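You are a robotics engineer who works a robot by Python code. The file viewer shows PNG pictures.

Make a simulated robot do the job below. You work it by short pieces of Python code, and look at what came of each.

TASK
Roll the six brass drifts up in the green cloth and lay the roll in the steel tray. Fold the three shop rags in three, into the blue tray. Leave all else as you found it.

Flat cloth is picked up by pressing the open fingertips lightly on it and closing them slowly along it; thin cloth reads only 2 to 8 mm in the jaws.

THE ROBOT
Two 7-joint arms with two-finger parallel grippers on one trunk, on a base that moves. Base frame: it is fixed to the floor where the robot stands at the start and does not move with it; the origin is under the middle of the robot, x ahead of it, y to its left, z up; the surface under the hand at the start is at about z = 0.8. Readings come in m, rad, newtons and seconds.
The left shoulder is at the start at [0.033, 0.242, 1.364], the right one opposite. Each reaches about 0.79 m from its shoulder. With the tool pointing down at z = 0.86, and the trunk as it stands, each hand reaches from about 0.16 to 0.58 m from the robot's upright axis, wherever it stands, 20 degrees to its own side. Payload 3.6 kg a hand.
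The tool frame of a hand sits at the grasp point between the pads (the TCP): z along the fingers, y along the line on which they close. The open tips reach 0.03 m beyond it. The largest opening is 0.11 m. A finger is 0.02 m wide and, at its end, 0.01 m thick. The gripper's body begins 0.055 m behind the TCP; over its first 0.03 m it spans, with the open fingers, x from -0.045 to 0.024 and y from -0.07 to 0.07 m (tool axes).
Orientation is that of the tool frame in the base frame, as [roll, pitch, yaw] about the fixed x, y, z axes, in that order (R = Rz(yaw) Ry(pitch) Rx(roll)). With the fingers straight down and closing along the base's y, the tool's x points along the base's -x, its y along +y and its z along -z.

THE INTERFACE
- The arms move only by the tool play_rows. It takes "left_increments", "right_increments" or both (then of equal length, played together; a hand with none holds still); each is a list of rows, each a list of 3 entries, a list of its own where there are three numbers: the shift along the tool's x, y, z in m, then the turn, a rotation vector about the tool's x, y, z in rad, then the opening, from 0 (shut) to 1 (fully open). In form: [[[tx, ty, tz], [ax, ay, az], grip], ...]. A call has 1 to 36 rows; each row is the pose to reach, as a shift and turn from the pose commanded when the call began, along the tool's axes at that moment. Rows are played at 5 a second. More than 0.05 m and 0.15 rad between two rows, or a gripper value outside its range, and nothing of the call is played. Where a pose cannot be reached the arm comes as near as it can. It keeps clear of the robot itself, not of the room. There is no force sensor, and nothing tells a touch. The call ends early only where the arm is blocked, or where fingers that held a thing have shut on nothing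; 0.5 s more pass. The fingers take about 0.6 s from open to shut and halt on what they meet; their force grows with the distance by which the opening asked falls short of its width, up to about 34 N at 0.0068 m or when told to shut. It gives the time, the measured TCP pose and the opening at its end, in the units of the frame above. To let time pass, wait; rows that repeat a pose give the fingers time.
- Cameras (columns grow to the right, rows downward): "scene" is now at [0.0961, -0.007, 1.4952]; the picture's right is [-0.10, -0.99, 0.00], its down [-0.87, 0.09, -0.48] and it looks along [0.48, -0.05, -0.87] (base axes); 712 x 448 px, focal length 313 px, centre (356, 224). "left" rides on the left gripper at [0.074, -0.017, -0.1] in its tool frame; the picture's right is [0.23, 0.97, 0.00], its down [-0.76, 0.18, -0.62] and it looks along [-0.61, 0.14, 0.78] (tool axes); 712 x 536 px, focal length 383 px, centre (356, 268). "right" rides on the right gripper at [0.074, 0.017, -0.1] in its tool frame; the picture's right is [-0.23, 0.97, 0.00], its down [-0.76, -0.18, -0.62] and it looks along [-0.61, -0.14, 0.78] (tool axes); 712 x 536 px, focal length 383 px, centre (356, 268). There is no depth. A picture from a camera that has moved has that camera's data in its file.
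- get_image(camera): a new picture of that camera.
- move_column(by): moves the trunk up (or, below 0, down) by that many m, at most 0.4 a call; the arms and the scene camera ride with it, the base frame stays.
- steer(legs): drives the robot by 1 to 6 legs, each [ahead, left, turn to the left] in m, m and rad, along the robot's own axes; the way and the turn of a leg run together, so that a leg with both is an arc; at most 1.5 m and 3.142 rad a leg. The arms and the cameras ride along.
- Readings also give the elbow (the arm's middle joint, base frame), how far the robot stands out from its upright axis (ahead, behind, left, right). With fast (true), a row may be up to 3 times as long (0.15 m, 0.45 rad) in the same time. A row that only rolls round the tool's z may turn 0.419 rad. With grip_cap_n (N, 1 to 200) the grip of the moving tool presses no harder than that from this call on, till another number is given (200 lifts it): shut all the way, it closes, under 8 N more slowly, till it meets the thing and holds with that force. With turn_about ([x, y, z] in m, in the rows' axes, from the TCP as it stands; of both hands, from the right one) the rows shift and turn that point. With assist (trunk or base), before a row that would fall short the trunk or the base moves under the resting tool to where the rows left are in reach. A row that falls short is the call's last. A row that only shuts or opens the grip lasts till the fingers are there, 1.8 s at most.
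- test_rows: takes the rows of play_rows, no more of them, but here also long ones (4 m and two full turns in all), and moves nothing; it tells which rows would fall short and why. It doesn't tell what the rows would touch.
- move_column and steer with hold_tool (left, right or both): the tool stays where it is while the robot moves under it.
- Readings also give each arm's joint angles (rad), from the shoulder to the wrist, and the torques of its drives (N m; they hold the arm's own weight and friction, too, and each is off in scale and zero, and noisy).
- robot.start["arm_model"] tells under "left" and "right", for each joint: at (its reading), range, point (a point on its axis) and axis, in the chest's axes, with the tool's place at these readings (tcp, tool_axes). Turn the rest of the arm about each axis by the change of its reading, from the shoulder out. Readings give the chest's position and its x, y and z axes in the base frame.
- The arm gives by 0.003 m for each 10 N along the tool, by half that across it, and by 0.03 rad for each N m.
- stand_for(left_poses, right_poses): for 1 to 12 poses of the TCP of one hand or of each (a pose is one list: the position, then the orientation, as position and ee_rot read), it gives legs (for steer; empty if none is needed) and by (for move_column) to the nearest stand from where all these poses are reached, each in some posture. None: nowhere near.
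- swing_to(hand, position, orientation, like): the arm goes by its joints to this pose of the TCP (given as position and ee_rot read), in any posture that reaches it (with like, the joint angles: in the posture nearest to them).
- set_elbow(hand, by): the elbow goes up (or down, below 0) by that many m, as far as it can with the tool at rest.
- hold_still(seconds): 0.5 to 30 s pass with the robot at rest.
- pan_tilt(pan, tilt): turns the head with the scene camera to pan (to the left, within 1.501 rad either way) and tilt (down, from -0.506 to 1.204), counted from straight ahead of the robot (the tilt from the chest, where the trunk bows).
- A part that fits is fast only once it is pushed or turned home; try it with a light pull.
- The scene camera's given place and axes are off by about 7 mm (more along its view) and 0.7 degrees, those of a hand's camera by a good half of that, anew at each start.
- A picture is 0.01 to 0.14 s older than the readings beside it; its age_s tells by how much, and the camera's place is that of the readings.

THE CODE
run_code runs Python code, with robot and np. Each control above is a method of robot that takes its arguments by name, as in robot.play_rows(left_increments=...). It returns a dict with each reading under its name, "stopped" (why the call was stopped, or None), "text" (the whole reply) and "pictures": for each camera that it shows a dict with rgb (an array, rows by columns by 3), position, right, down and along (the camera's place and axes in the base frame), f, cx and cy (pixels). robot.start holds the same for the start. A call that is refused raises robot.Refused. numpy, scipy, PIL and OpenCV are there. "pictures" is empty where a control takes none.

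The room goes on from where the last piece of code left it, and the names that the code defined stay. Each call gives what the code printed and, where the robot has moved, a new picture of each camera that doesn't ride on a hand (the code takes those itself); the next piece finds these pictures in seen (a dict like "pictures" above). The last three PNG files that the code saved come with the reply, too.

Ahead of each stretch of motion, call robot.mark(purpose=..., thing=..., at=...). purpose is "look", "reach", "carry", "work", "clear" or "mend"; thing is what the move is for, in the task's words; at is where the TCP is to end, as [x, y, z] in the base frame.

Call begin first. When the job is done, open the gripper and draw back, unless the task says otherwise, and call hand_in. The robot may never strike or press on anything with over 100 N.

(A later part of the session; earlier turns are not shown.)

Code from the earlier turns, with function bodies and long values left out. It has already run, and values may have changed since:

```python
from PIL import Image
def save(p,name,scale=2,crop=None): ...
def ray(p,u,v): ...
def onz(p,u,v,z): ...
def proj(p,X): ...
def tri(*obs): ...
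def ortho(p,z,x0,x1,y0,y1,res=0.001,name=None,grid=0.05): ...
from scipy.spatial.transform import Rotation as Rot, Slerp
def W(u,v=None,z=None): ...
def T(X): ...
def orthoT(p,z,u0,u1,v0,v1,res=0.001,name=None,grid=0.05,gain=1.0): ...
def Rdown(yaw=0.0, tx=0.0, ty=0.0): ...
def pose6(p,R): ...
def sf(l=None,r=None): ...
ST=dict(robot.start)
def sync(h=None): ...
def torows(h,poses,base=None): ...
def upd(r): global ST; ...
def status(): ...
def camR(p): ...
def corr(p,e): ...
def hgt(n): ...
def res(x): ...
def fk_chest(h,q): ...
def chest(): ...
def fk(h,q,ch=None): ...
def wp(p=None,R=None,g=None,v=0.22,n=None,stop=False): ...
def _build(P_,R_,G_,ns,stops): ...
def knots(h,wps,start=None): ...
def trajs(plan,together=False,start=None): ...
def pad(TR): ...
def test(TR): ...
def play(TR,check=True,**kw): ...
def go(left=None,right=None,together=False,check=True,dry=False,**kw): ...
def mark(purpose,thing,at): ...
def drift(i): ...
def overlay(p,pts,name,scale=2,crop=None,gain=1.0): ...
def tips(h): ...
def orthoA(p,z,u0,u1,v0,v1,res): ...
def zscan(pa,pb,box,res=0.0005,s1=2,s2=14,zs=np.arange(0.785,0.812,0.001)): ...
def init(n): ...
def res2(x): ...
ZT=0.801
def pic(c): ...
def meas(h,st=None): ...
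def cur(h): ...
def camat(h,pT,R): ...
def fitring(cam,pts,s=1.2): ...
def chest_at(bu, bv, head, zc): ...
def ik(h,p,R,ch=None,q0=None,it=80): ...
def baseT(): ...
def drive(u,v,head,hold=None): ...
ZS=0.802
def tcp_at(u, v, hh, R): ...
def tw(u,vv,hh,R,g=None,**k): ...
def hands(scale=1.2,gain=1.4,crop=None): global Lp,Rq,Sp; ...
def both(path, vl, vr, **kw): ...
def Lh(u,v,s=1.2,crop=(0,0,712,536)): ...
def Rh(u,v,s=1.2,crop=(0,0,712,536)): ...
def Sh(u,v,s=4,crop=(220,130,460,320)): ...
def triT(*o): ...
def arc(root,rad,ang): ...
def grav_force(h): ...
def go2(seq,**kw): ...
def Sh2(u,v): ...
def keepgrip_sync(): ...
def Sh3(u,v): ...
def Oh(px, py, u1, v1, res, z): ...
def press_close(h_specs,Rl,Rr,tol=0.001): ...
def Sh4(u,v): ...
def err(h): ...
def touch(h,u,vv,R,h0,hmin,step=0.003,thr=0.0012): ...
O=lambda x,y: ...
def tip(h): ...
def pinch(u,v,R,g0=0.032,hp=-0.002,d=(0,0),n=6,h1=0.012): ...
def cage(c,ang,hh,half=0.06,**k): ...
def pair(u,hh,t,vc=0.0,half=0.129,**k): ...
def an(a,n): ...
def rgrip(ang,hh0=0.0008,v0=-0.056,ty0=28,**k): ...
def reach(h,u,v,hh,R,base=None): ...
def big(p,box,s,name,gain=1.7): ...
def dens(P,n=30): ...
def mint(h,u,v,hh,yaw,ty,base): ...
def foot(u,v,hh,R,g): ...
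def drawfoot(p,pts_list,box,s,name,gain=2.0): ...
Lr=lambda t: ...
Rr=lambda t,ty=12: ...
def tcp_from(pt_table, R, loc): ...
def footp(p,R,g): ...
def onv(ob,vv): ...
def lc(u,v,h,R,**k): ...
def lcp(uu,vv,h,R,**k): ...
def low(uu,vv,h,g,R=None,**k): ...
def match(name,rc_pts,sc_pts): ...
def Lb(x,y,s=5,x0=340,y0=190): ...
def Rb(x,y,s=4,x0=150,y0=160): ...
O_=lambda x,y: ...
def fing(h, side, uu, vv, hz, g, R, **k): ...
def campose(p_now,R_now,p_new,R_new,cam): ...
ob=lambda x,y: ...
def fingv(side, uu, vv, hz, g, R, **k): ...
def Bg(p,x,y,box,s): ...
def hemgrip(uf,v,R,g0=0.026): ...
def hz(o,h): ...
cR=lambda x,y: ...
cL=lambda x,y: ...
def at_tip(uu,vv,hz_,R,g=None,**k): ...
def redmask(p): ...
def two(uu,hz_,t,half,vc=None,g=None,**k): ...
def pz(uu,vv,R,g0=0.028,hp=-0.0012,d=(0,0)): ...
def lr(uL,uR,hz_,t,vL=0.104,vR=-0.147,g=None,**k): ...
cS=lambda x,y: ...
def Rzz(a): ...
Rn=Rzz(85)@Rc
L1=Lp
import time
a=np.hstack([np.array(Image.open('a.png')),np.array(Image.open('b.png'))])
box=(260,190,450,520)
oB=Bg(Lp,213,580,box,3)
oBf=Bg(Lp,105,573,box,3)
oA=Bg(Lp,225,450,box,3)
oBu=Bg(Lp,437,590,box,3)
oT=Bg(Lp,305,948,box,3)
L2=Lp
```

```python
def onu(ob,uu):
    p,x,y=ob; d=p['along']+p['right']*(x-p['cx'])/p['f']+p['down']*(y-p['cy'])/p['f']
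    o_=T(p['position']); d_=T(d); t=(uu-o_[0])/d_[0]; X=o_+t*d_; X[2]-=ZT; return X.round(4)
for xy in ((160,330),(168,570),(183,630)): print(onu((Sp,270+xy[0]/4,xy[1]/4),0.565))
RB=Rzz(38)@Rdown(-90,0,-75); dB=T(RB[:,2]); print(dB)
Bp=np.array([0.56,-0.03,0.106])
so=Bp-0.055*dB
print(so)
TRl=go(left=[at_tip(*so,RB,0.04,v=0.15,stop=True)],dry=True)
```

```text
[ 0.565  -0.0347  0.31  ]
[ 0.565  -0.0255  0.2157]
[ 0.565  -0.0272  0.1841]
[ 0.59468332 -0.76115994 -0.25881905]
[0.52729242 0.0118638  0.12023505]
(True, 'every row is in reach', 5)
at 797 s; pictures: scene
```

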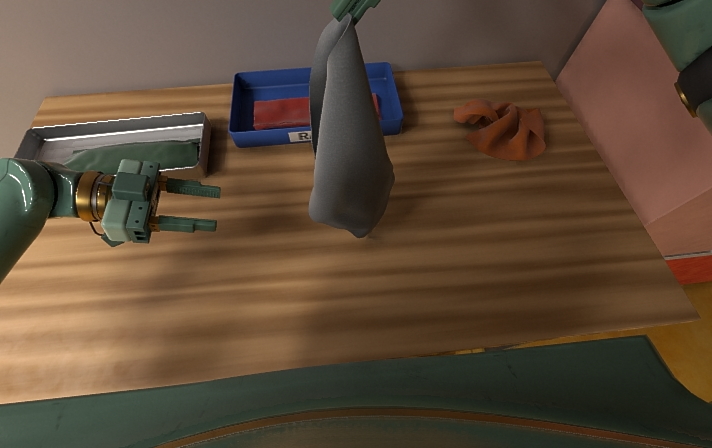

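```python
RB=Rzz(38)@Rdown(-90,0,-92); dB=T(RB[:,2]); print(dB)
Bp=np.array([0.56,-0.025,0.106+0.07])
so=Bp-0.07*dB
print(so)
Lw=[at_tip(*so,RB,0.04,n=10,stop=True)]; Rw=[at_tip(0.57,-0.07,0.442,Rn,n=10,stop=True)]
go(Lw,Rw,together=True,dry=True)
print(ik('left',Lw[0]['p'],RB)[0:2])
pts=ik('left',Lw[0]['p'],RB)[2]; print(np.array([T(p) for p in pts]).round(3))
```

```text
[ 0.61528643 -0.78753072  0.0348995 ]
[0.51692995 0.03012715 0.17355704]
(True, 'every row is in reach', 10)
(array([-0.23380224,  0.33947428, -0.18606652,  2.25145161,  1.65789493,
       -0.65772186, -0.99103703]), np.float64(0.00012833985716146455))
[[0.187 0.134 1.213]
 [0.188 0.202 1.213]
 [0.158 0.233 1.13 ]
 [0.113 0.301 0.925]
 [0.205 0.273 0.92 ]
 [0.381 0.203 0.968]
 [0.415 0.16  0.97 ]]
at 797 s; pictures: scene
```

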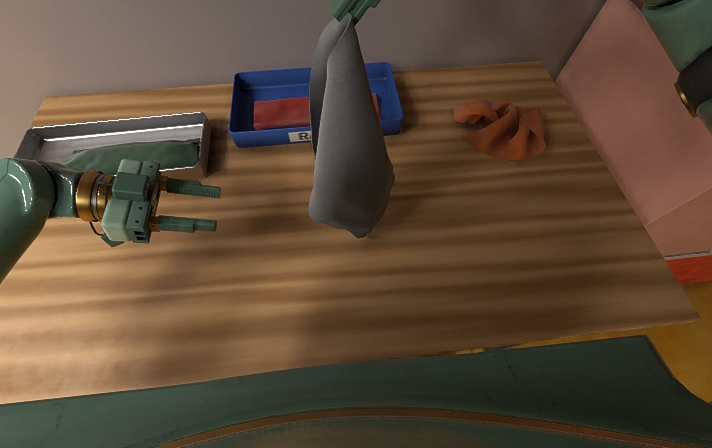

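```python
mark('reach','grey rag, second corner',(so[0],so[1],ZS+so[2]))
go(Lw,Rw,together=True)
status(); hands()
box=(230,190,500,520); big(Lp,box,3,'a.png',1.5)
overlay(Sp,[],'s.png',4,crop=(220,0,430,240),gain=1.6)
```

```text
left T [0.4976 0.0538 0.9744] open 0.0406 err [-0.8  0.  -0.1] ang 0.005 q [-0.246, 0.316, -0.154, 2.269, 1.662, -0.709, -0.967]
right T [ 0.5768 -0.0911  1.2642] open 0.002 err [ 0.9 -0.1 -0.3] ang 0.006 q [1.669, 0.489, -0.913, 1.546, 2.714, -1.927, -1.318]
base T [ 0.123 -0.042] head -0.8 chest [ 0.167 -0.04   1.213] t 800.4
at 801 s; pictures: scene, h.png, a.png, s.png
```

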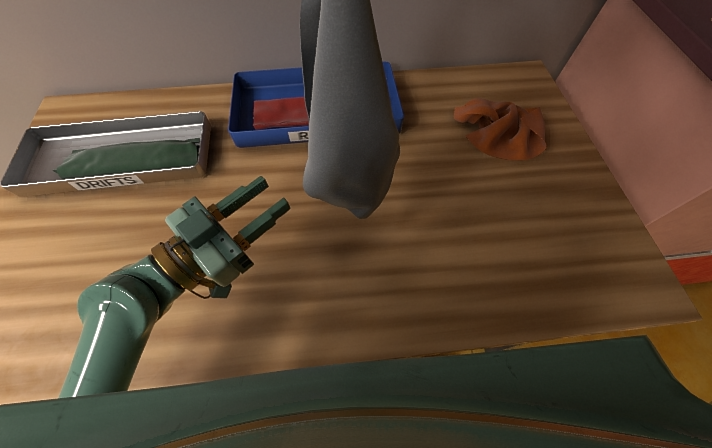

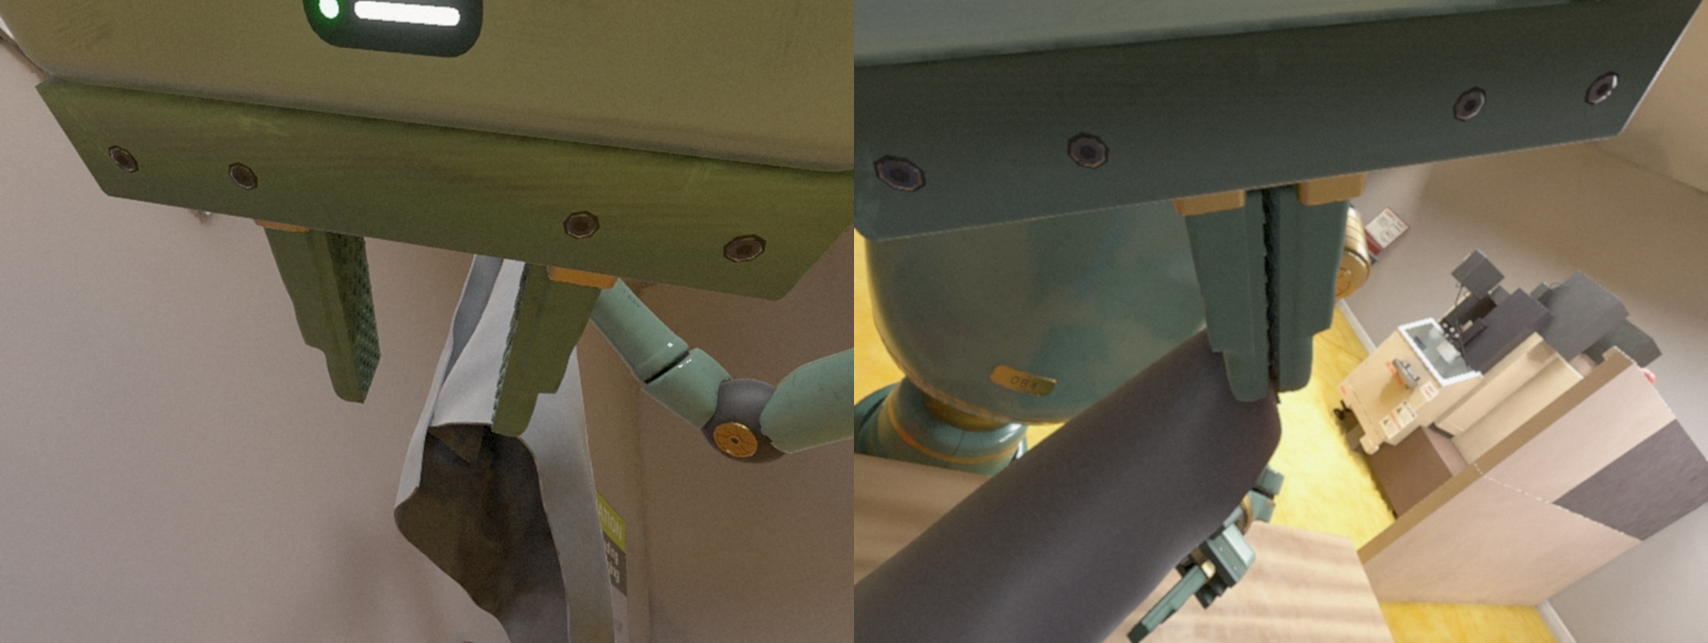

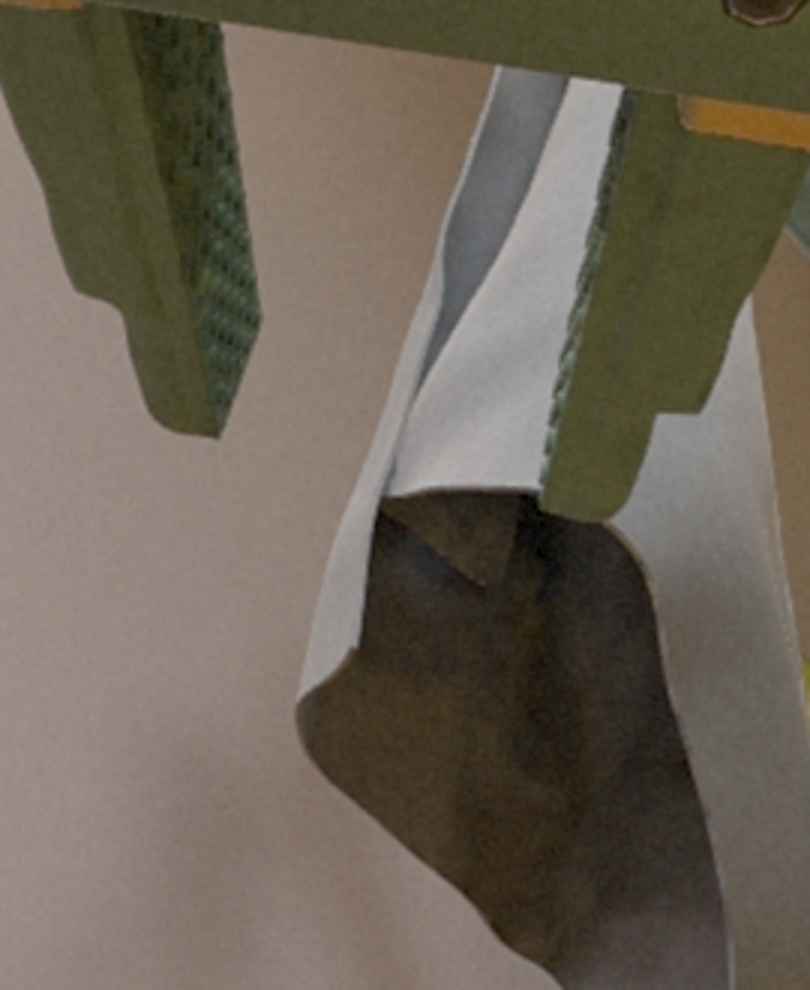

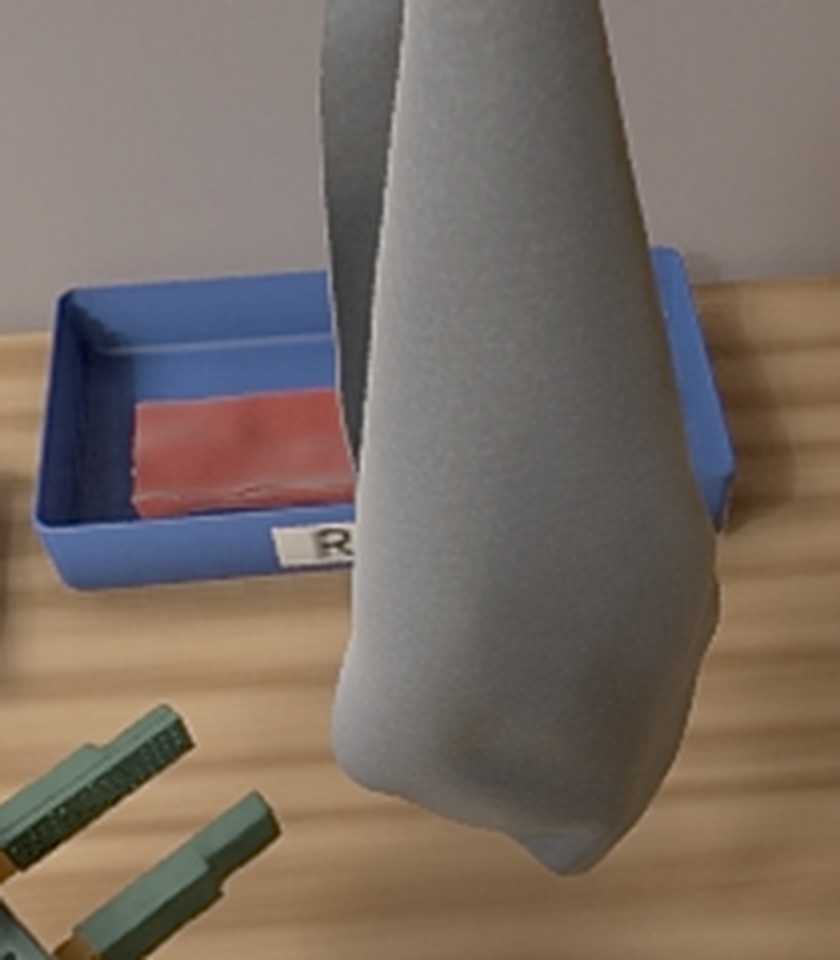

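```python
L3=Lp
L2s=dict(L2); L2s['position']=L2['position']+np.array([0,0,0.0697])
b2=(260,190,450,520); b3=(230,190,500,520)
print('B',triT(Bg(L2s,213,580,b2,3),Bg(L3,357,650,b3,3)))
print('Bfar',triT(Bg(L2s,105,573,b2,3),Bg(L3,298,705,b3,3)))
time.sleep(0.6); hands(); big(Lp,b3,3,'a.png',1.5); status()
```

```text
B (array([ 0.5612, -0.0218,  0.167 ]), [1.0, 1.6])
Bfar (array([ 0.5925, -0.0407,  0.164 ]), [1.1, 1.7])
left T [0.4976 0.0538 0.9744] open 0.0406 err [-0.8  0.  -0.1] ang 0.005 q [-0.246, 0.316, -0.154, 2.269, 1.662, -0.709, -0.967]
right T [ 0.5768 -0.0911  1.2642] open 0.002 err [ 0.9 -0.1 -0.3] ang 0.006 q [1.669, 0.489, -0.913, 1.546, 2.714, -1.927, -1.318]
base T [ 0.123 -0.042] head -0.8 chest [ 0.167 -0.04   1.213] t 800.4
at 801 s; pictures: h.png, a.png
```

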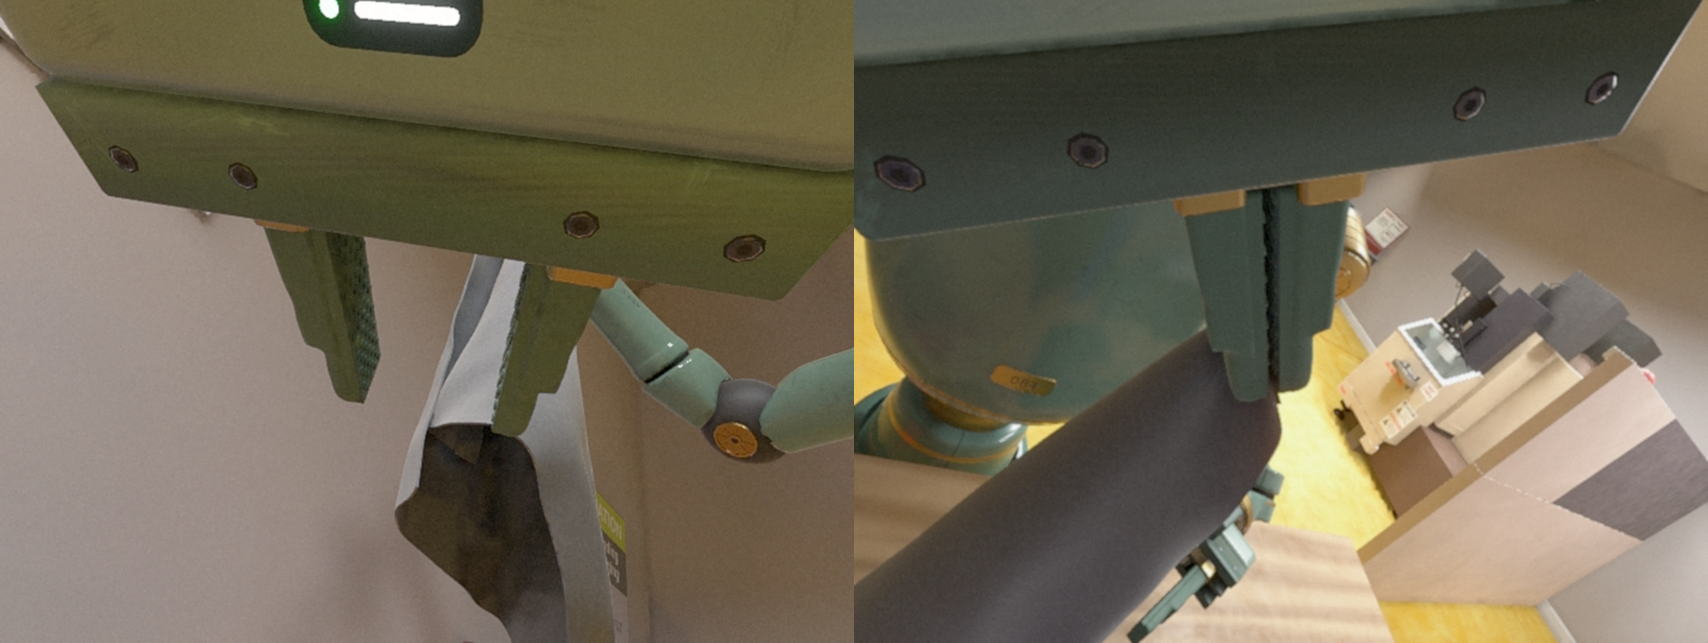

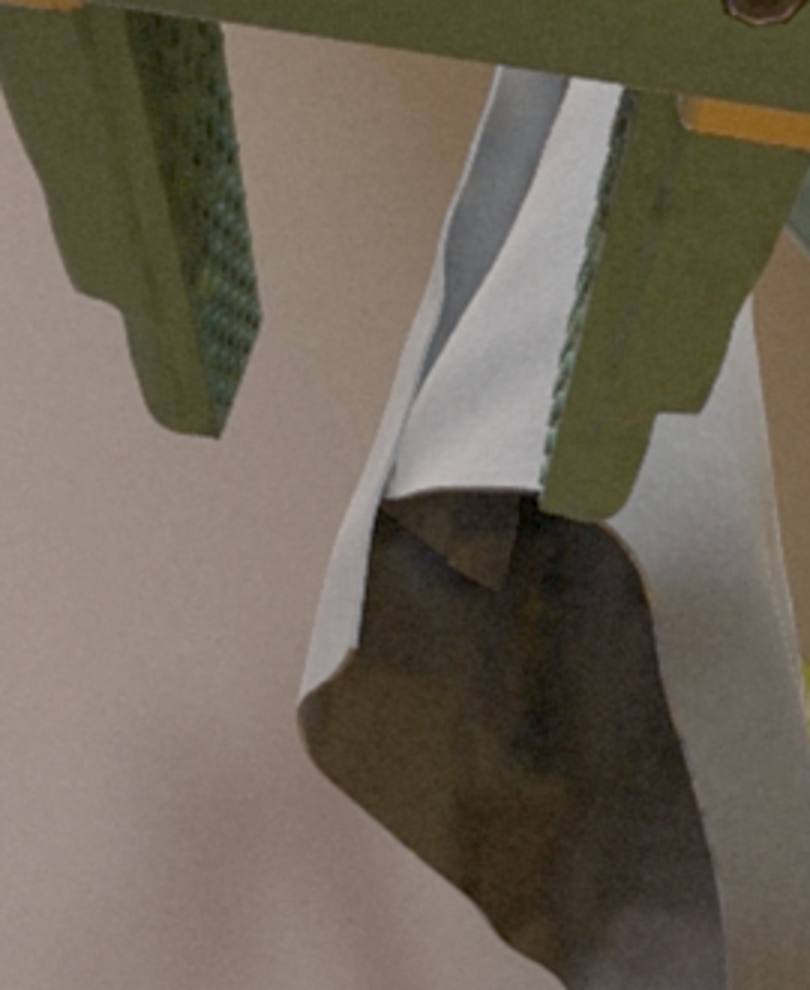

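```python
G=np.array([0.5765,-0.0325,0.176])
mark('reach','grey rag, second corner',(G[0],G[1],ZS+G[2]))
m=G-0.03*dB+np.array([0,0,-0.003])
go(left=[at_tip(*m,RB,0.032,n=4),at_tip(*G,RB,0.028,n=4,stop=True)])
hands(); big(Lp,b3,3,'a.png',1.5); status()
```

```text
left T [ 0.5586 -0.0081  0.9768] open 0.0285 err [ 0.6  0.7 -0.1] ang 0.005 q [-0.01, 0.141, -0.284, 2.093, 1.414, -0.728, -0.826]
right T [ 0.5769 -0.0912  1.2642] open 0.002 err [ 1.  -0.1 -0.3] ang 0.006 q [1.669, 0.489, -0.913, 1.546, 2.714, -1.927, -1.318]
base T [ 0.123 -0.042] head -0.8 chest [ 0.167 -0.04   1.213] t 803.5
at 804 s; pictures: scene, h.png, a.png
```

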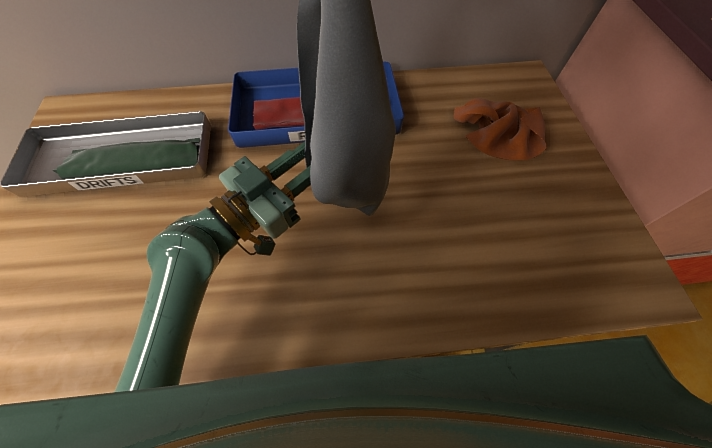

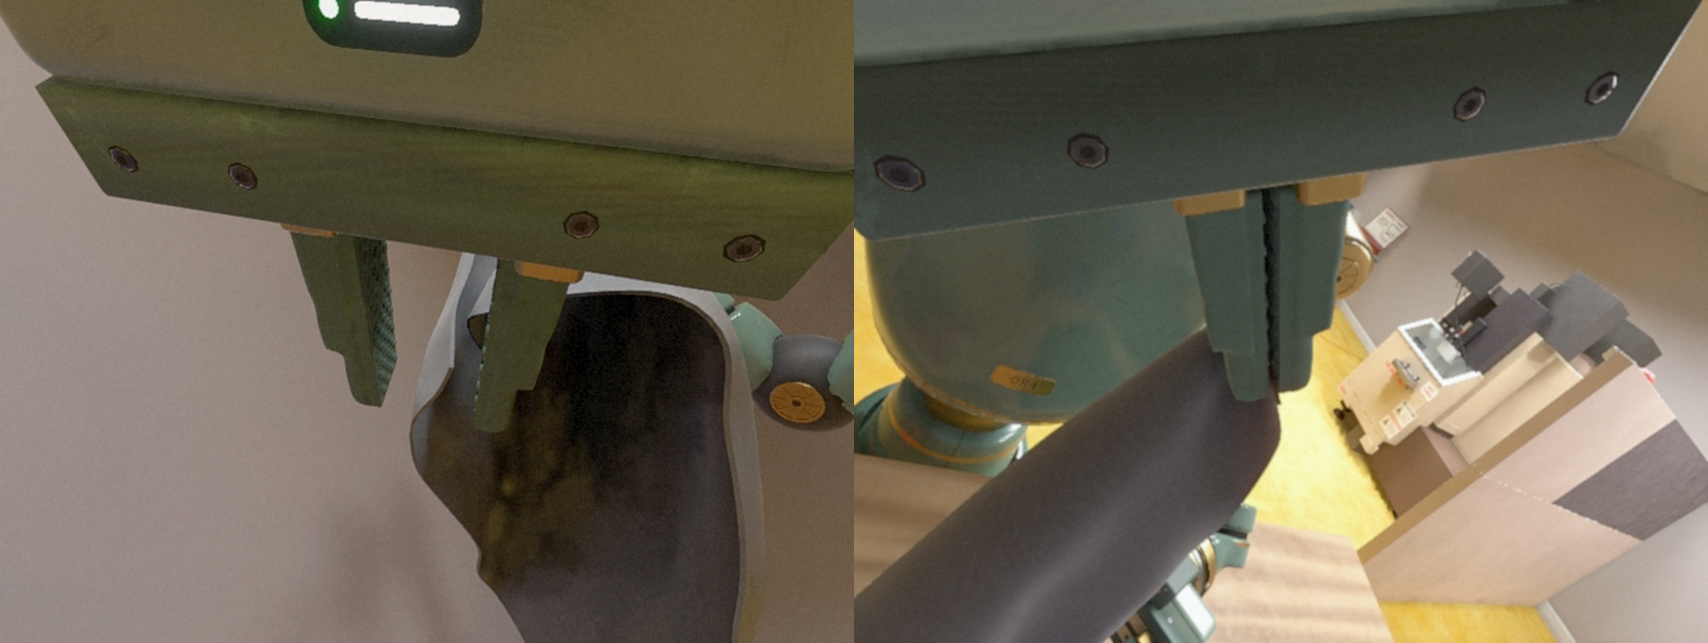

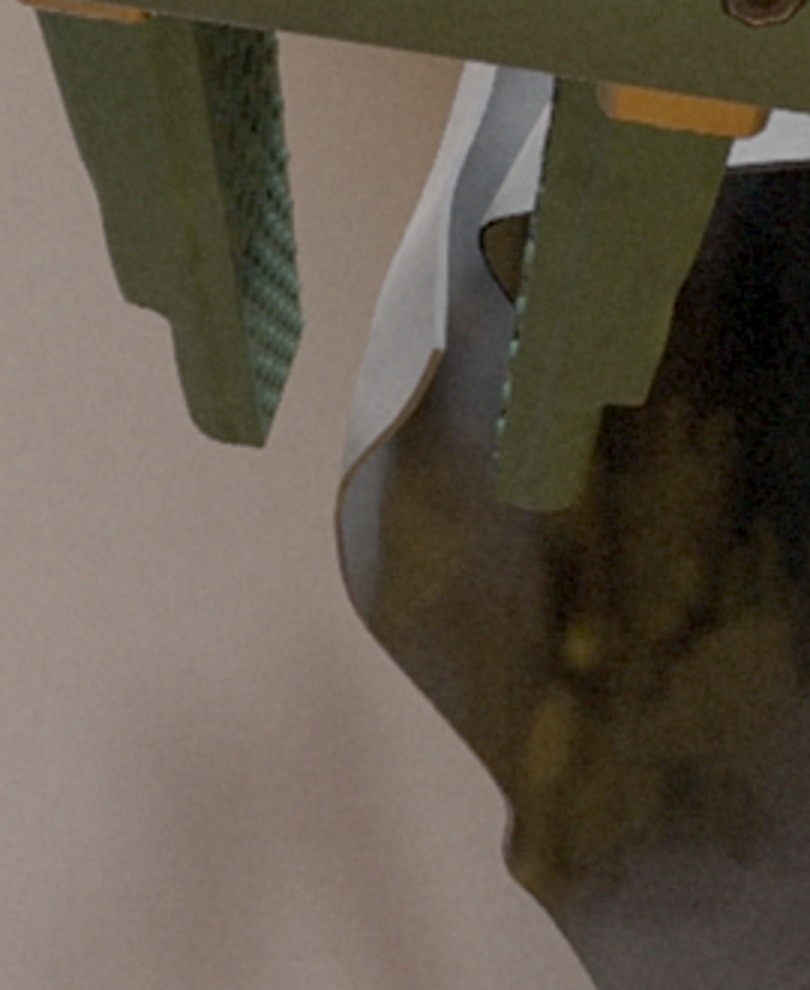

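```python
L4=Lp
o=Bg(L4,440,350,b3,3)
print(triT(Bg(L3,357,650,b3,3),o), triT(Bg(L2s,213,580,b2,3),o))
Rt=Rot.from_euler('xyz',ST['left_ee_rot']).as_matrix() if 'left_ee_rot' in ST else None
print([k for k in ST.keys()][:30])
def intool(h,ob,xs=(0.012,0.008,0.004,0,-0.004)):
    p,x,y=ob; d=p['along']+p['right']*(x-p['cx'])/p['f']+p['down']*(y-p['cy'])/p['f']
    Rt=Rot.from_euler('xyz',ST[h+'_ee_rot']).as_matrix(); P=np.array(ST[h+'_position'])
    o_=Rt.T@(p['position']-P); d_=Rt.T@d
    return [(o_+d_*(xx-o_[0])/d_[0]).round(4).tolist() for xx in xs]
print(intool('left',o)); print(intool('left',Bg(L4,500,497,b3,3),(0.01,)),intool('left',Bg(L4,262,445,b3,3),(0.01,)))
```

```text
(array([ 0.5441, -0.0025,  0.1568]), [0.8, 1.3]) (array([ 0.5585, -0.0158,  0.169 ]), [1.9, 3.8])
['stopped', 'text', 'clock', 'left_position', 'left_ee_rot', 'left_opening', 'left_joint angles', 'left_joint torques', 'left_elbow', 'right_position', 'right_ee_rot', 'right_opening', 'right_joint angles', 'right_joint torques', 'right_elbow', 'trunk travel left (down, up)', 'robot x, y, heading', 'stands out', 'chest position', 'chest axes', 'head pan, tilt', 'pictures', 'arm_model', "left joints allow a turn about the tool's z of", "right joints allow a turn about the tool's z of", 'stopped in row 3 (left hand)', 'cut short']
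[[0.012, -0.0073, 0.0015], [0.008, -0.0068, 0.0077], [0.004, -0.0062, 0.014], [0.0, -0.0057, 0.0202], [-0.004, -0.0052, 0.0264]]
[[0.01, -0.0162, 0.036]] [[0.01, 0.0156, 0.0355]]
at 804 s; pictures: none, as the robot has not moved
```

```python
G2=G-0.005*dB
go(left=[at_tip(*G2,RB,0.003,n=3),at_tip(*G2,RB,0,n=2,stop=True)])
hands(); big(Lp,b3,3,'a.png',1.5); status()
```

```text
left T [ 0.5555 -0.0039  0.9771] open 0.002 err [0.5 1.  0.4] ang 0.004 q [-0.021, 0.154, -0.279, 2.107, 1.422, -0.726, -0.822]
right T [ 0.5768 -0.0911  1.2642] open 0.002 err [ 0.9 -0.1 -0.3] ang 0.006 q [1.669, 0.489, -0.913, 1.546, 2.714, -1.927, -1.318]
base T [ 0.123 -0.042] head -0.8 chest [ 0.167 -0.04   1.213] t 805.0
at 805 s; pictures: scene, h.png, a.png
```

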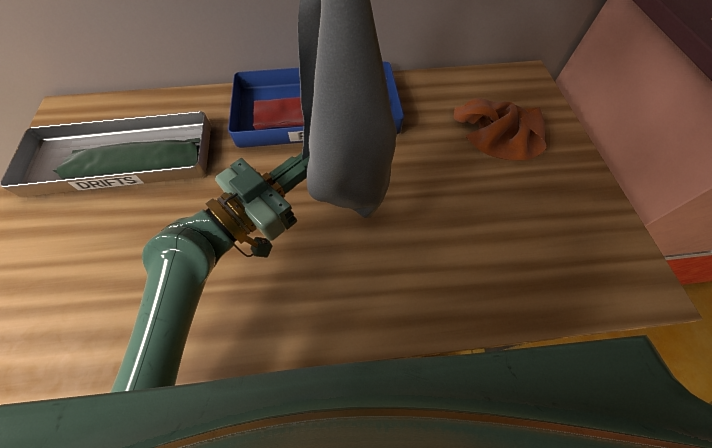

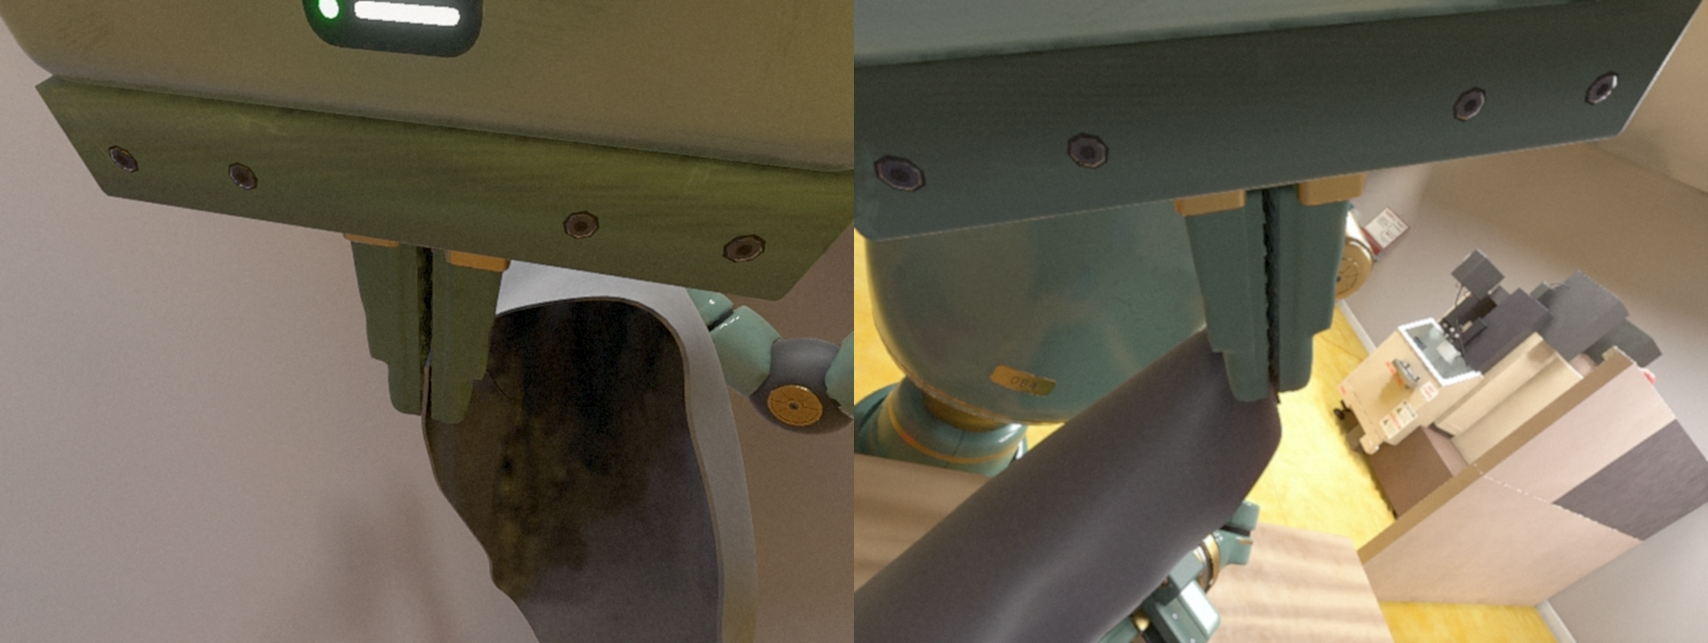

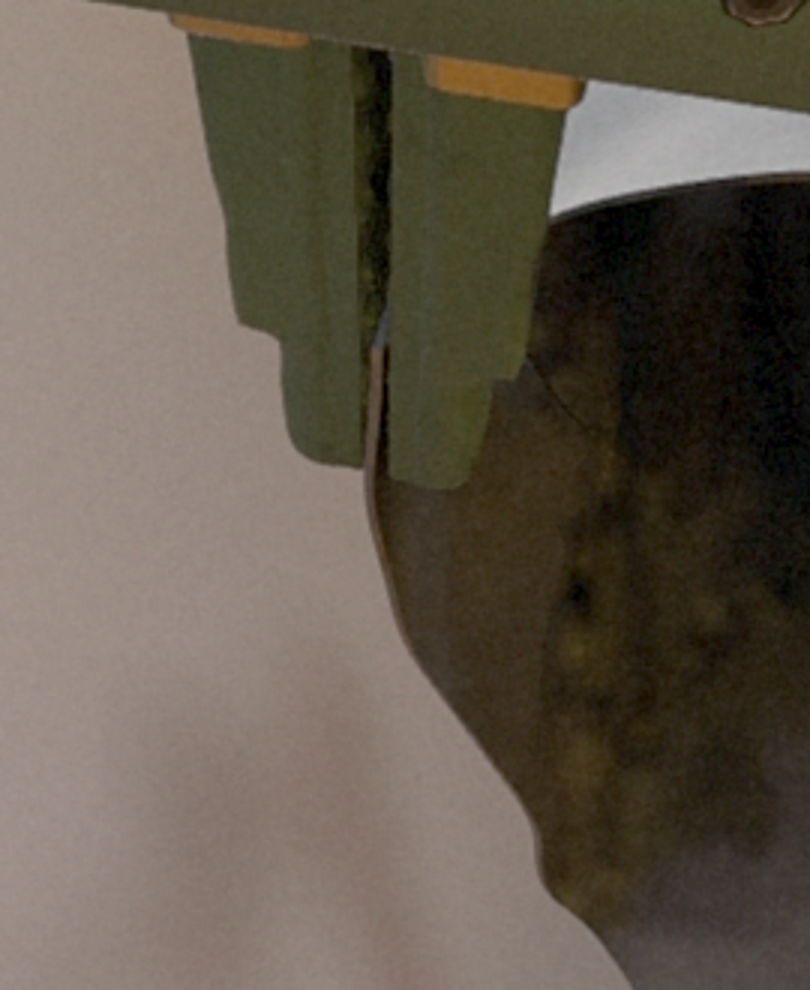

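```python
RL1=Rzz(10)@Rdown(-90,-5,-65); RL2=Rdown(-90,-15,-30); RL3=Rdown(-90,-15,-15)
Rr1=Rn; Rr2=Rdown(180,0,55); Rr3=Rdown(170,0,75); Rr4=Rdown(160,0,85)
print(T(Rn[:,2]).round(2),T(Rn[:,0]).round(2)); print(T(Rr2[:,2]).round(2),T(Rr2[:,0]).round(2)); print(T(Rr4[:,2]).round(2),T(Rr4[:,0]).round(2))
seq=[(at_tip(0.575,0.055,0.26,RL1),at_tip(0.572,-0.10,0.44,Rr1)),
     (at_tip(0.575,0.10,0.37,RL2),at_tip(0.572,-0.14,0.37,Rr2)),
     (at_tip(0.57,0.085,0.42,RL3),at_tip(0.57,-0.09,0.25,Rr3)),
     (at_tip(0.57,0.07,0.42,RL3,stop=True),at_tip(0.57,-0.025,0.185,Rr4,stop=True))]
go2(seq,dry=True);
```

```text
[-0.2   0.7  -0.68] [ 0.98  0.1  -0.18]
[-0.    0.82 -0.57] [ 1. -0. -0.]
[ 0.    1.   -0.09] [ 0.94 -0.03 -0.34]
(True, 'every row is in reach', 17)
at 805 s; pictures: scene
```

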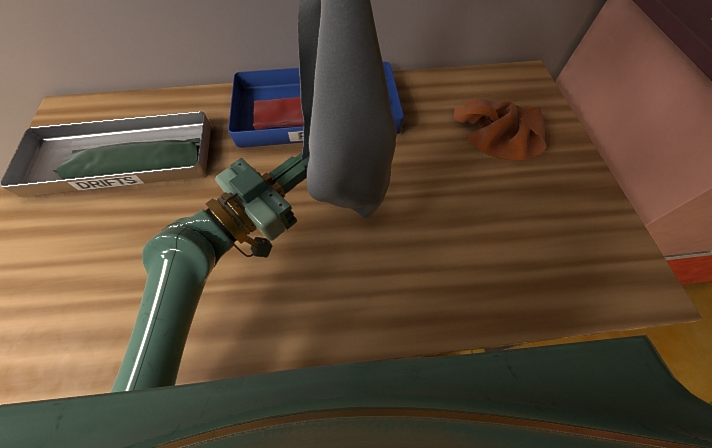

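```python
mark('work','grey rag, spread',(0.575,0.10,ZS+0.37))
go2([(at_tip(0.575,0.055,0.26,RL1,v=0.16),at_tip(0.572,-0.10,0.44,Rr1,v=0.16)),
     (at_tip(0.575,0.105,0.37,RL2,v=0.16,stop=True),at_tip(0.572,-0.145,0.37,Rr2,v=0.16,stop=True))])
hands(); status()
overlay(Sp,[],'s.png',2,crop=(0,0,712,448),gain=1.4)
```

```text
left T [0.5681 0.1205 1.1971] open 0.002 err [-0.2  0.5  0. ] ang 0.005 q [1.475, 0.853, -0.766, 2.033, 2.372, -1.983, 0.194]
right T [ 0.5727 -0.1699  1.1899] open 0.002 err [ 0.7 -0.3  0.7] ang 0.008 q [1.243, 0.777, -0.648, 1.88, 2.47, -1.7, -1.597]
base T [ 0.123 -0.042] head -0.8 chest [ 0.167 -0.04   1.213] t 807.9
at 810 s; pictures: scene, h.png, s.png
```

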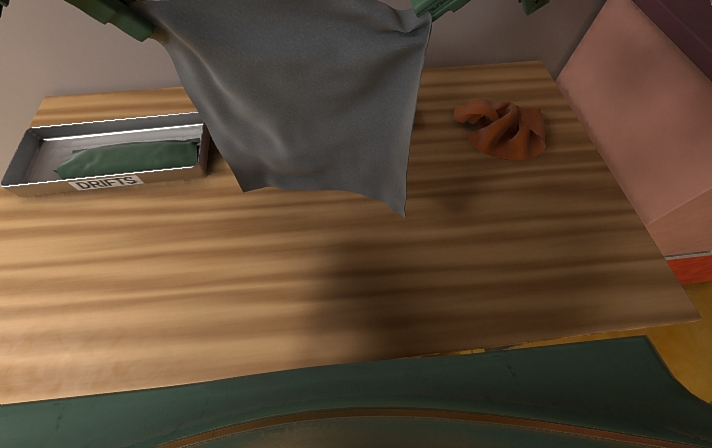

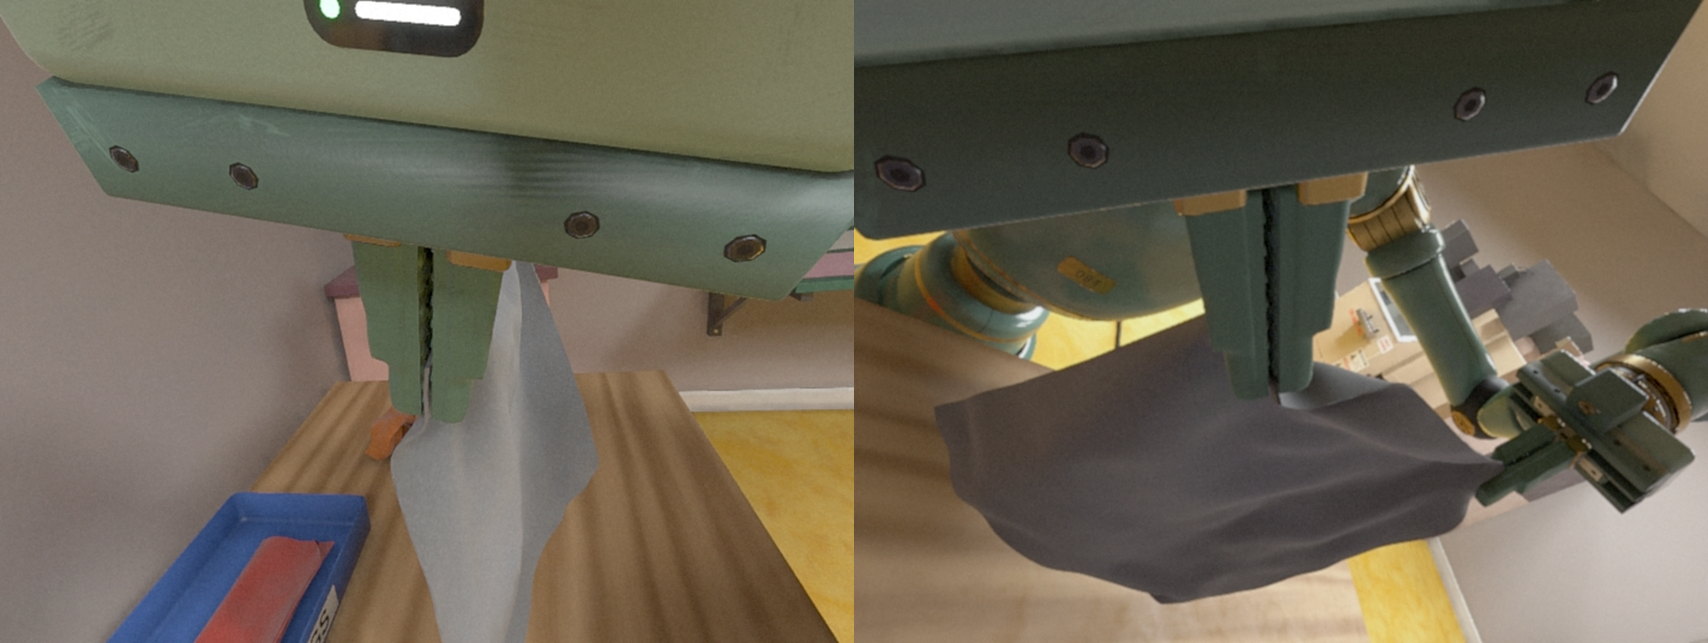

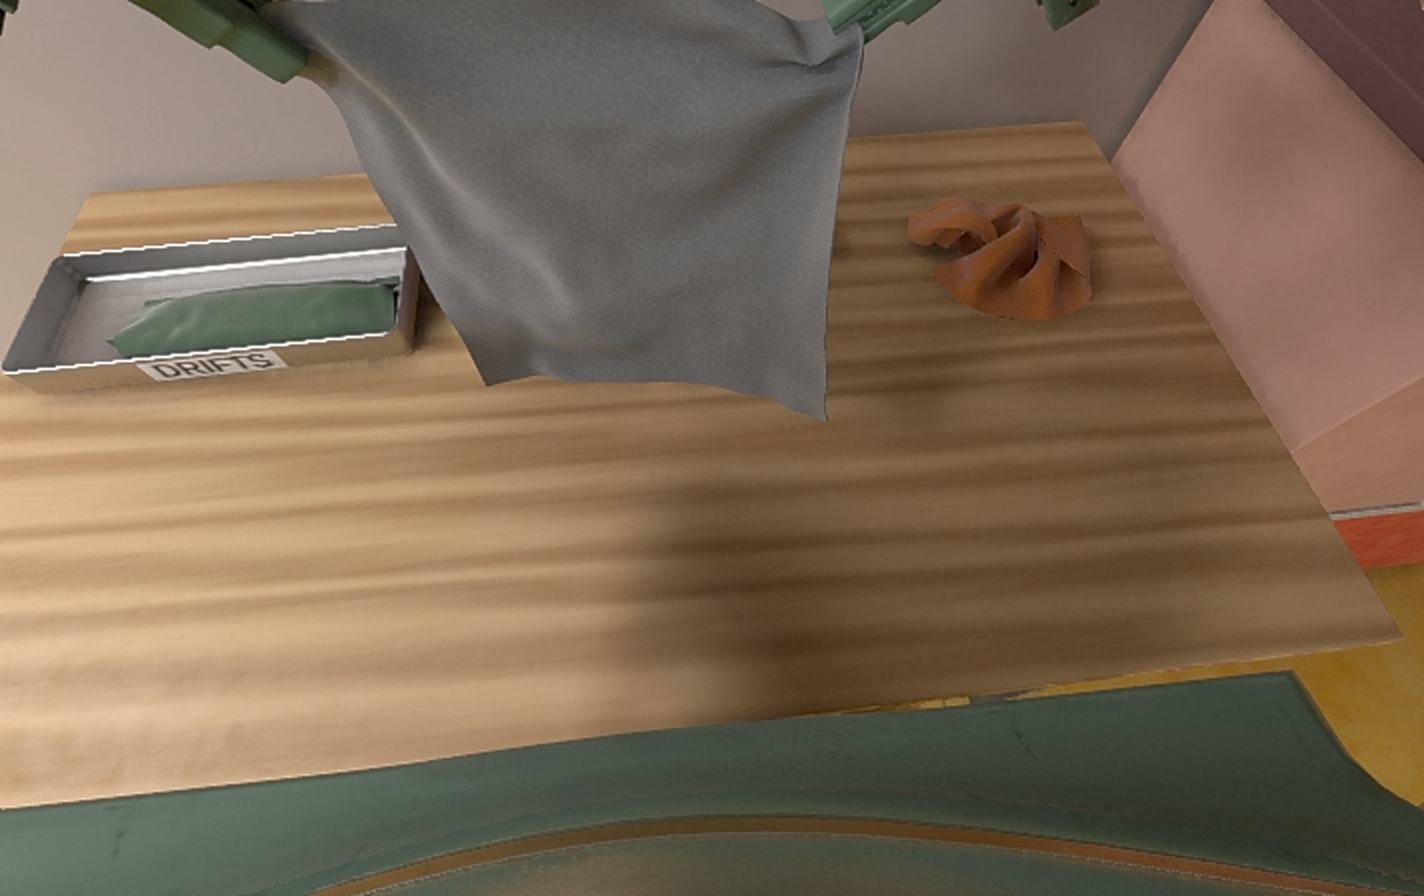

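```python
print('A',triT(Lh(598,465),Rh(935,405),(Sp,826/2,420/2)))
print('C2',triT(Rh(1157,602),(Sp,486/2,385/2)))
def pairG(u_,h_,txL,yawR,txR,tyR,du=0,dh=0,vL=0.106,vR=-0.147,tyL=0,g=None,**k):
    return at_tip(u_,vL,h_,Rdown(-90,txL,tyL),g,**k), at_tip(u_+du,vR,h_+dh,Rdown(yawR,txR,tyR),g,**k)
lay=[pairG(0.65,0.335,-33,195,-20,45,0,0.008,tyL=-15,v=0.13),
     pairG(0.71,0.305,-40,205,-30,38,0,0.008,tyL=-8,v=0.10),
     pairG(0.69,0.277,-38,208,-30,36,-0.002,0.008,tyL=-4,v=0.10),
     pairG(0.63,0.243,-32,212,-24,32,-0.004,0.008,v=0.13),
     pairG(0.55,0.168,-20,218,-15,28,-0.006,0.007,v=0.13),
     pairG(0.48,0.09,-8,222,-5,25,-0.006,0.006,v=0.13),
     pairG(0.43,0.045,0,225,0,22,-0.006,0.006,v=0.10,stop=True)]
fold=[pairG(0.44,0.068,4,218,3,25,-0.003,0.008),pairG(0.485,0.082,12,205,6,28,0.0,0.008),pairG(0.54,0.06,22,190,8,30,0.006,0.006),pairG(0.567,0.026,30,180,8,30,0.01,0.002),pairG(0.565,0.011,30,180,8,30,0.01,0,stop=True)]
go2(lay+fold,dry=True);
q=None
for l_,r_ in lay+fold:
    q,e,_=ik('right',r_['p'],r_['R'],q0=q); print(q.round(2),round(e,4))
```

```text
A (array([ 0.4843, -0.1567,  0.1495]), [8.4, 10.0, 3.5])
C2 (array([0.5737, 0.0965, 0.0827]), [13.4, 7.6])
(True, 'every row is in reach', 36)
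[ 1.21  0.61 -0.59  1.79  2.1  -1.79 -2.05] 0.0
[ 1.16  0.49 -0.56  1.69  1.8  -1.78 -2.4 ] 0.0
[ 1.07  0.53 -0.57  1.81  1.74 -1.77 -2.4 ] 0.0
[ 1.01  0.62 -0.64  2.03  1.78 -1.84 -2.23] 0.0
[ 0.83  0.71 -0.72  2.24  1.73 -1.85 -2.16] 0.0
[ 0.63  0.74 -0.8   2.3   1.64 -1.83 -2.17] 0.0
[ 0.51  0.75 -0.88  2.33  1.54 -1.83 -2.18] 0.0001
[ 0.59  0.76 -0.84  2.3   1.7  -1.83 -2.06] 0.0
[ 0.7   0.72 -0.81  2.11  1.87 -1.83 -1.93] 0.0001
[ 0.77  0.61 -0.81  1.8   1.9  -1.81 -1.88] 0.0
[ 0.77  0.53 -0.81  1.59  1.84 -1.76 -1.87] 0.0001
[ 0.75  0.52 -0.81  1.56  1.8  -1.74 -1.91] 0.0
at 811 s; pictures: scene
```

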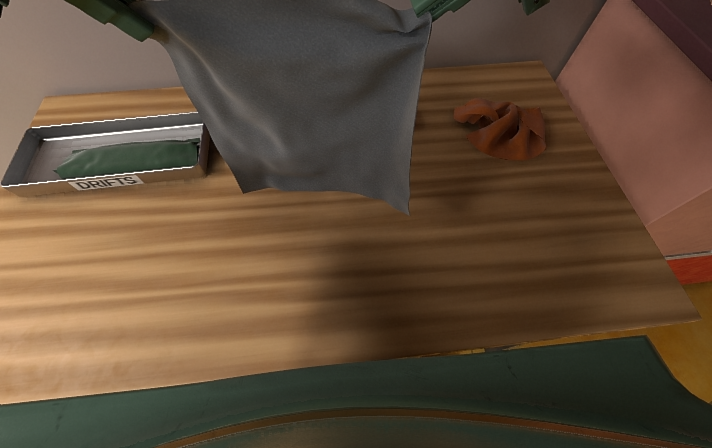

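```python
time.sleep(2.5)
hands(); status()
overlay(Sp,[],'s.png',4,crop=(130,0,460,240),gain=1.6)
big(Rq,(40,200,600,536),2.5,'a.png',1.8)
```

```text
left T [0.5681 0.1205 1.1971] open 0.002 err [-0.2  0.5  0. ] ang 0.005 q [1.475, 0.853, -0.766, 2.033, 2.372, -1.983, 0.194]
right T [ 0.5727 -0.1699  1.1899] open 0.002 err [ 0.7 -0.3  0.7] ang 0.008 q [1.243, 0.777, -0.648, 1.88, 2.47, -1.7, -1.597]
base T [ 0.123 -0.042] head -0.8 chest [ 0.167 -0.04   1.213] t 807.9
at 811 s; pictures: h.png, s.png, a.png
```

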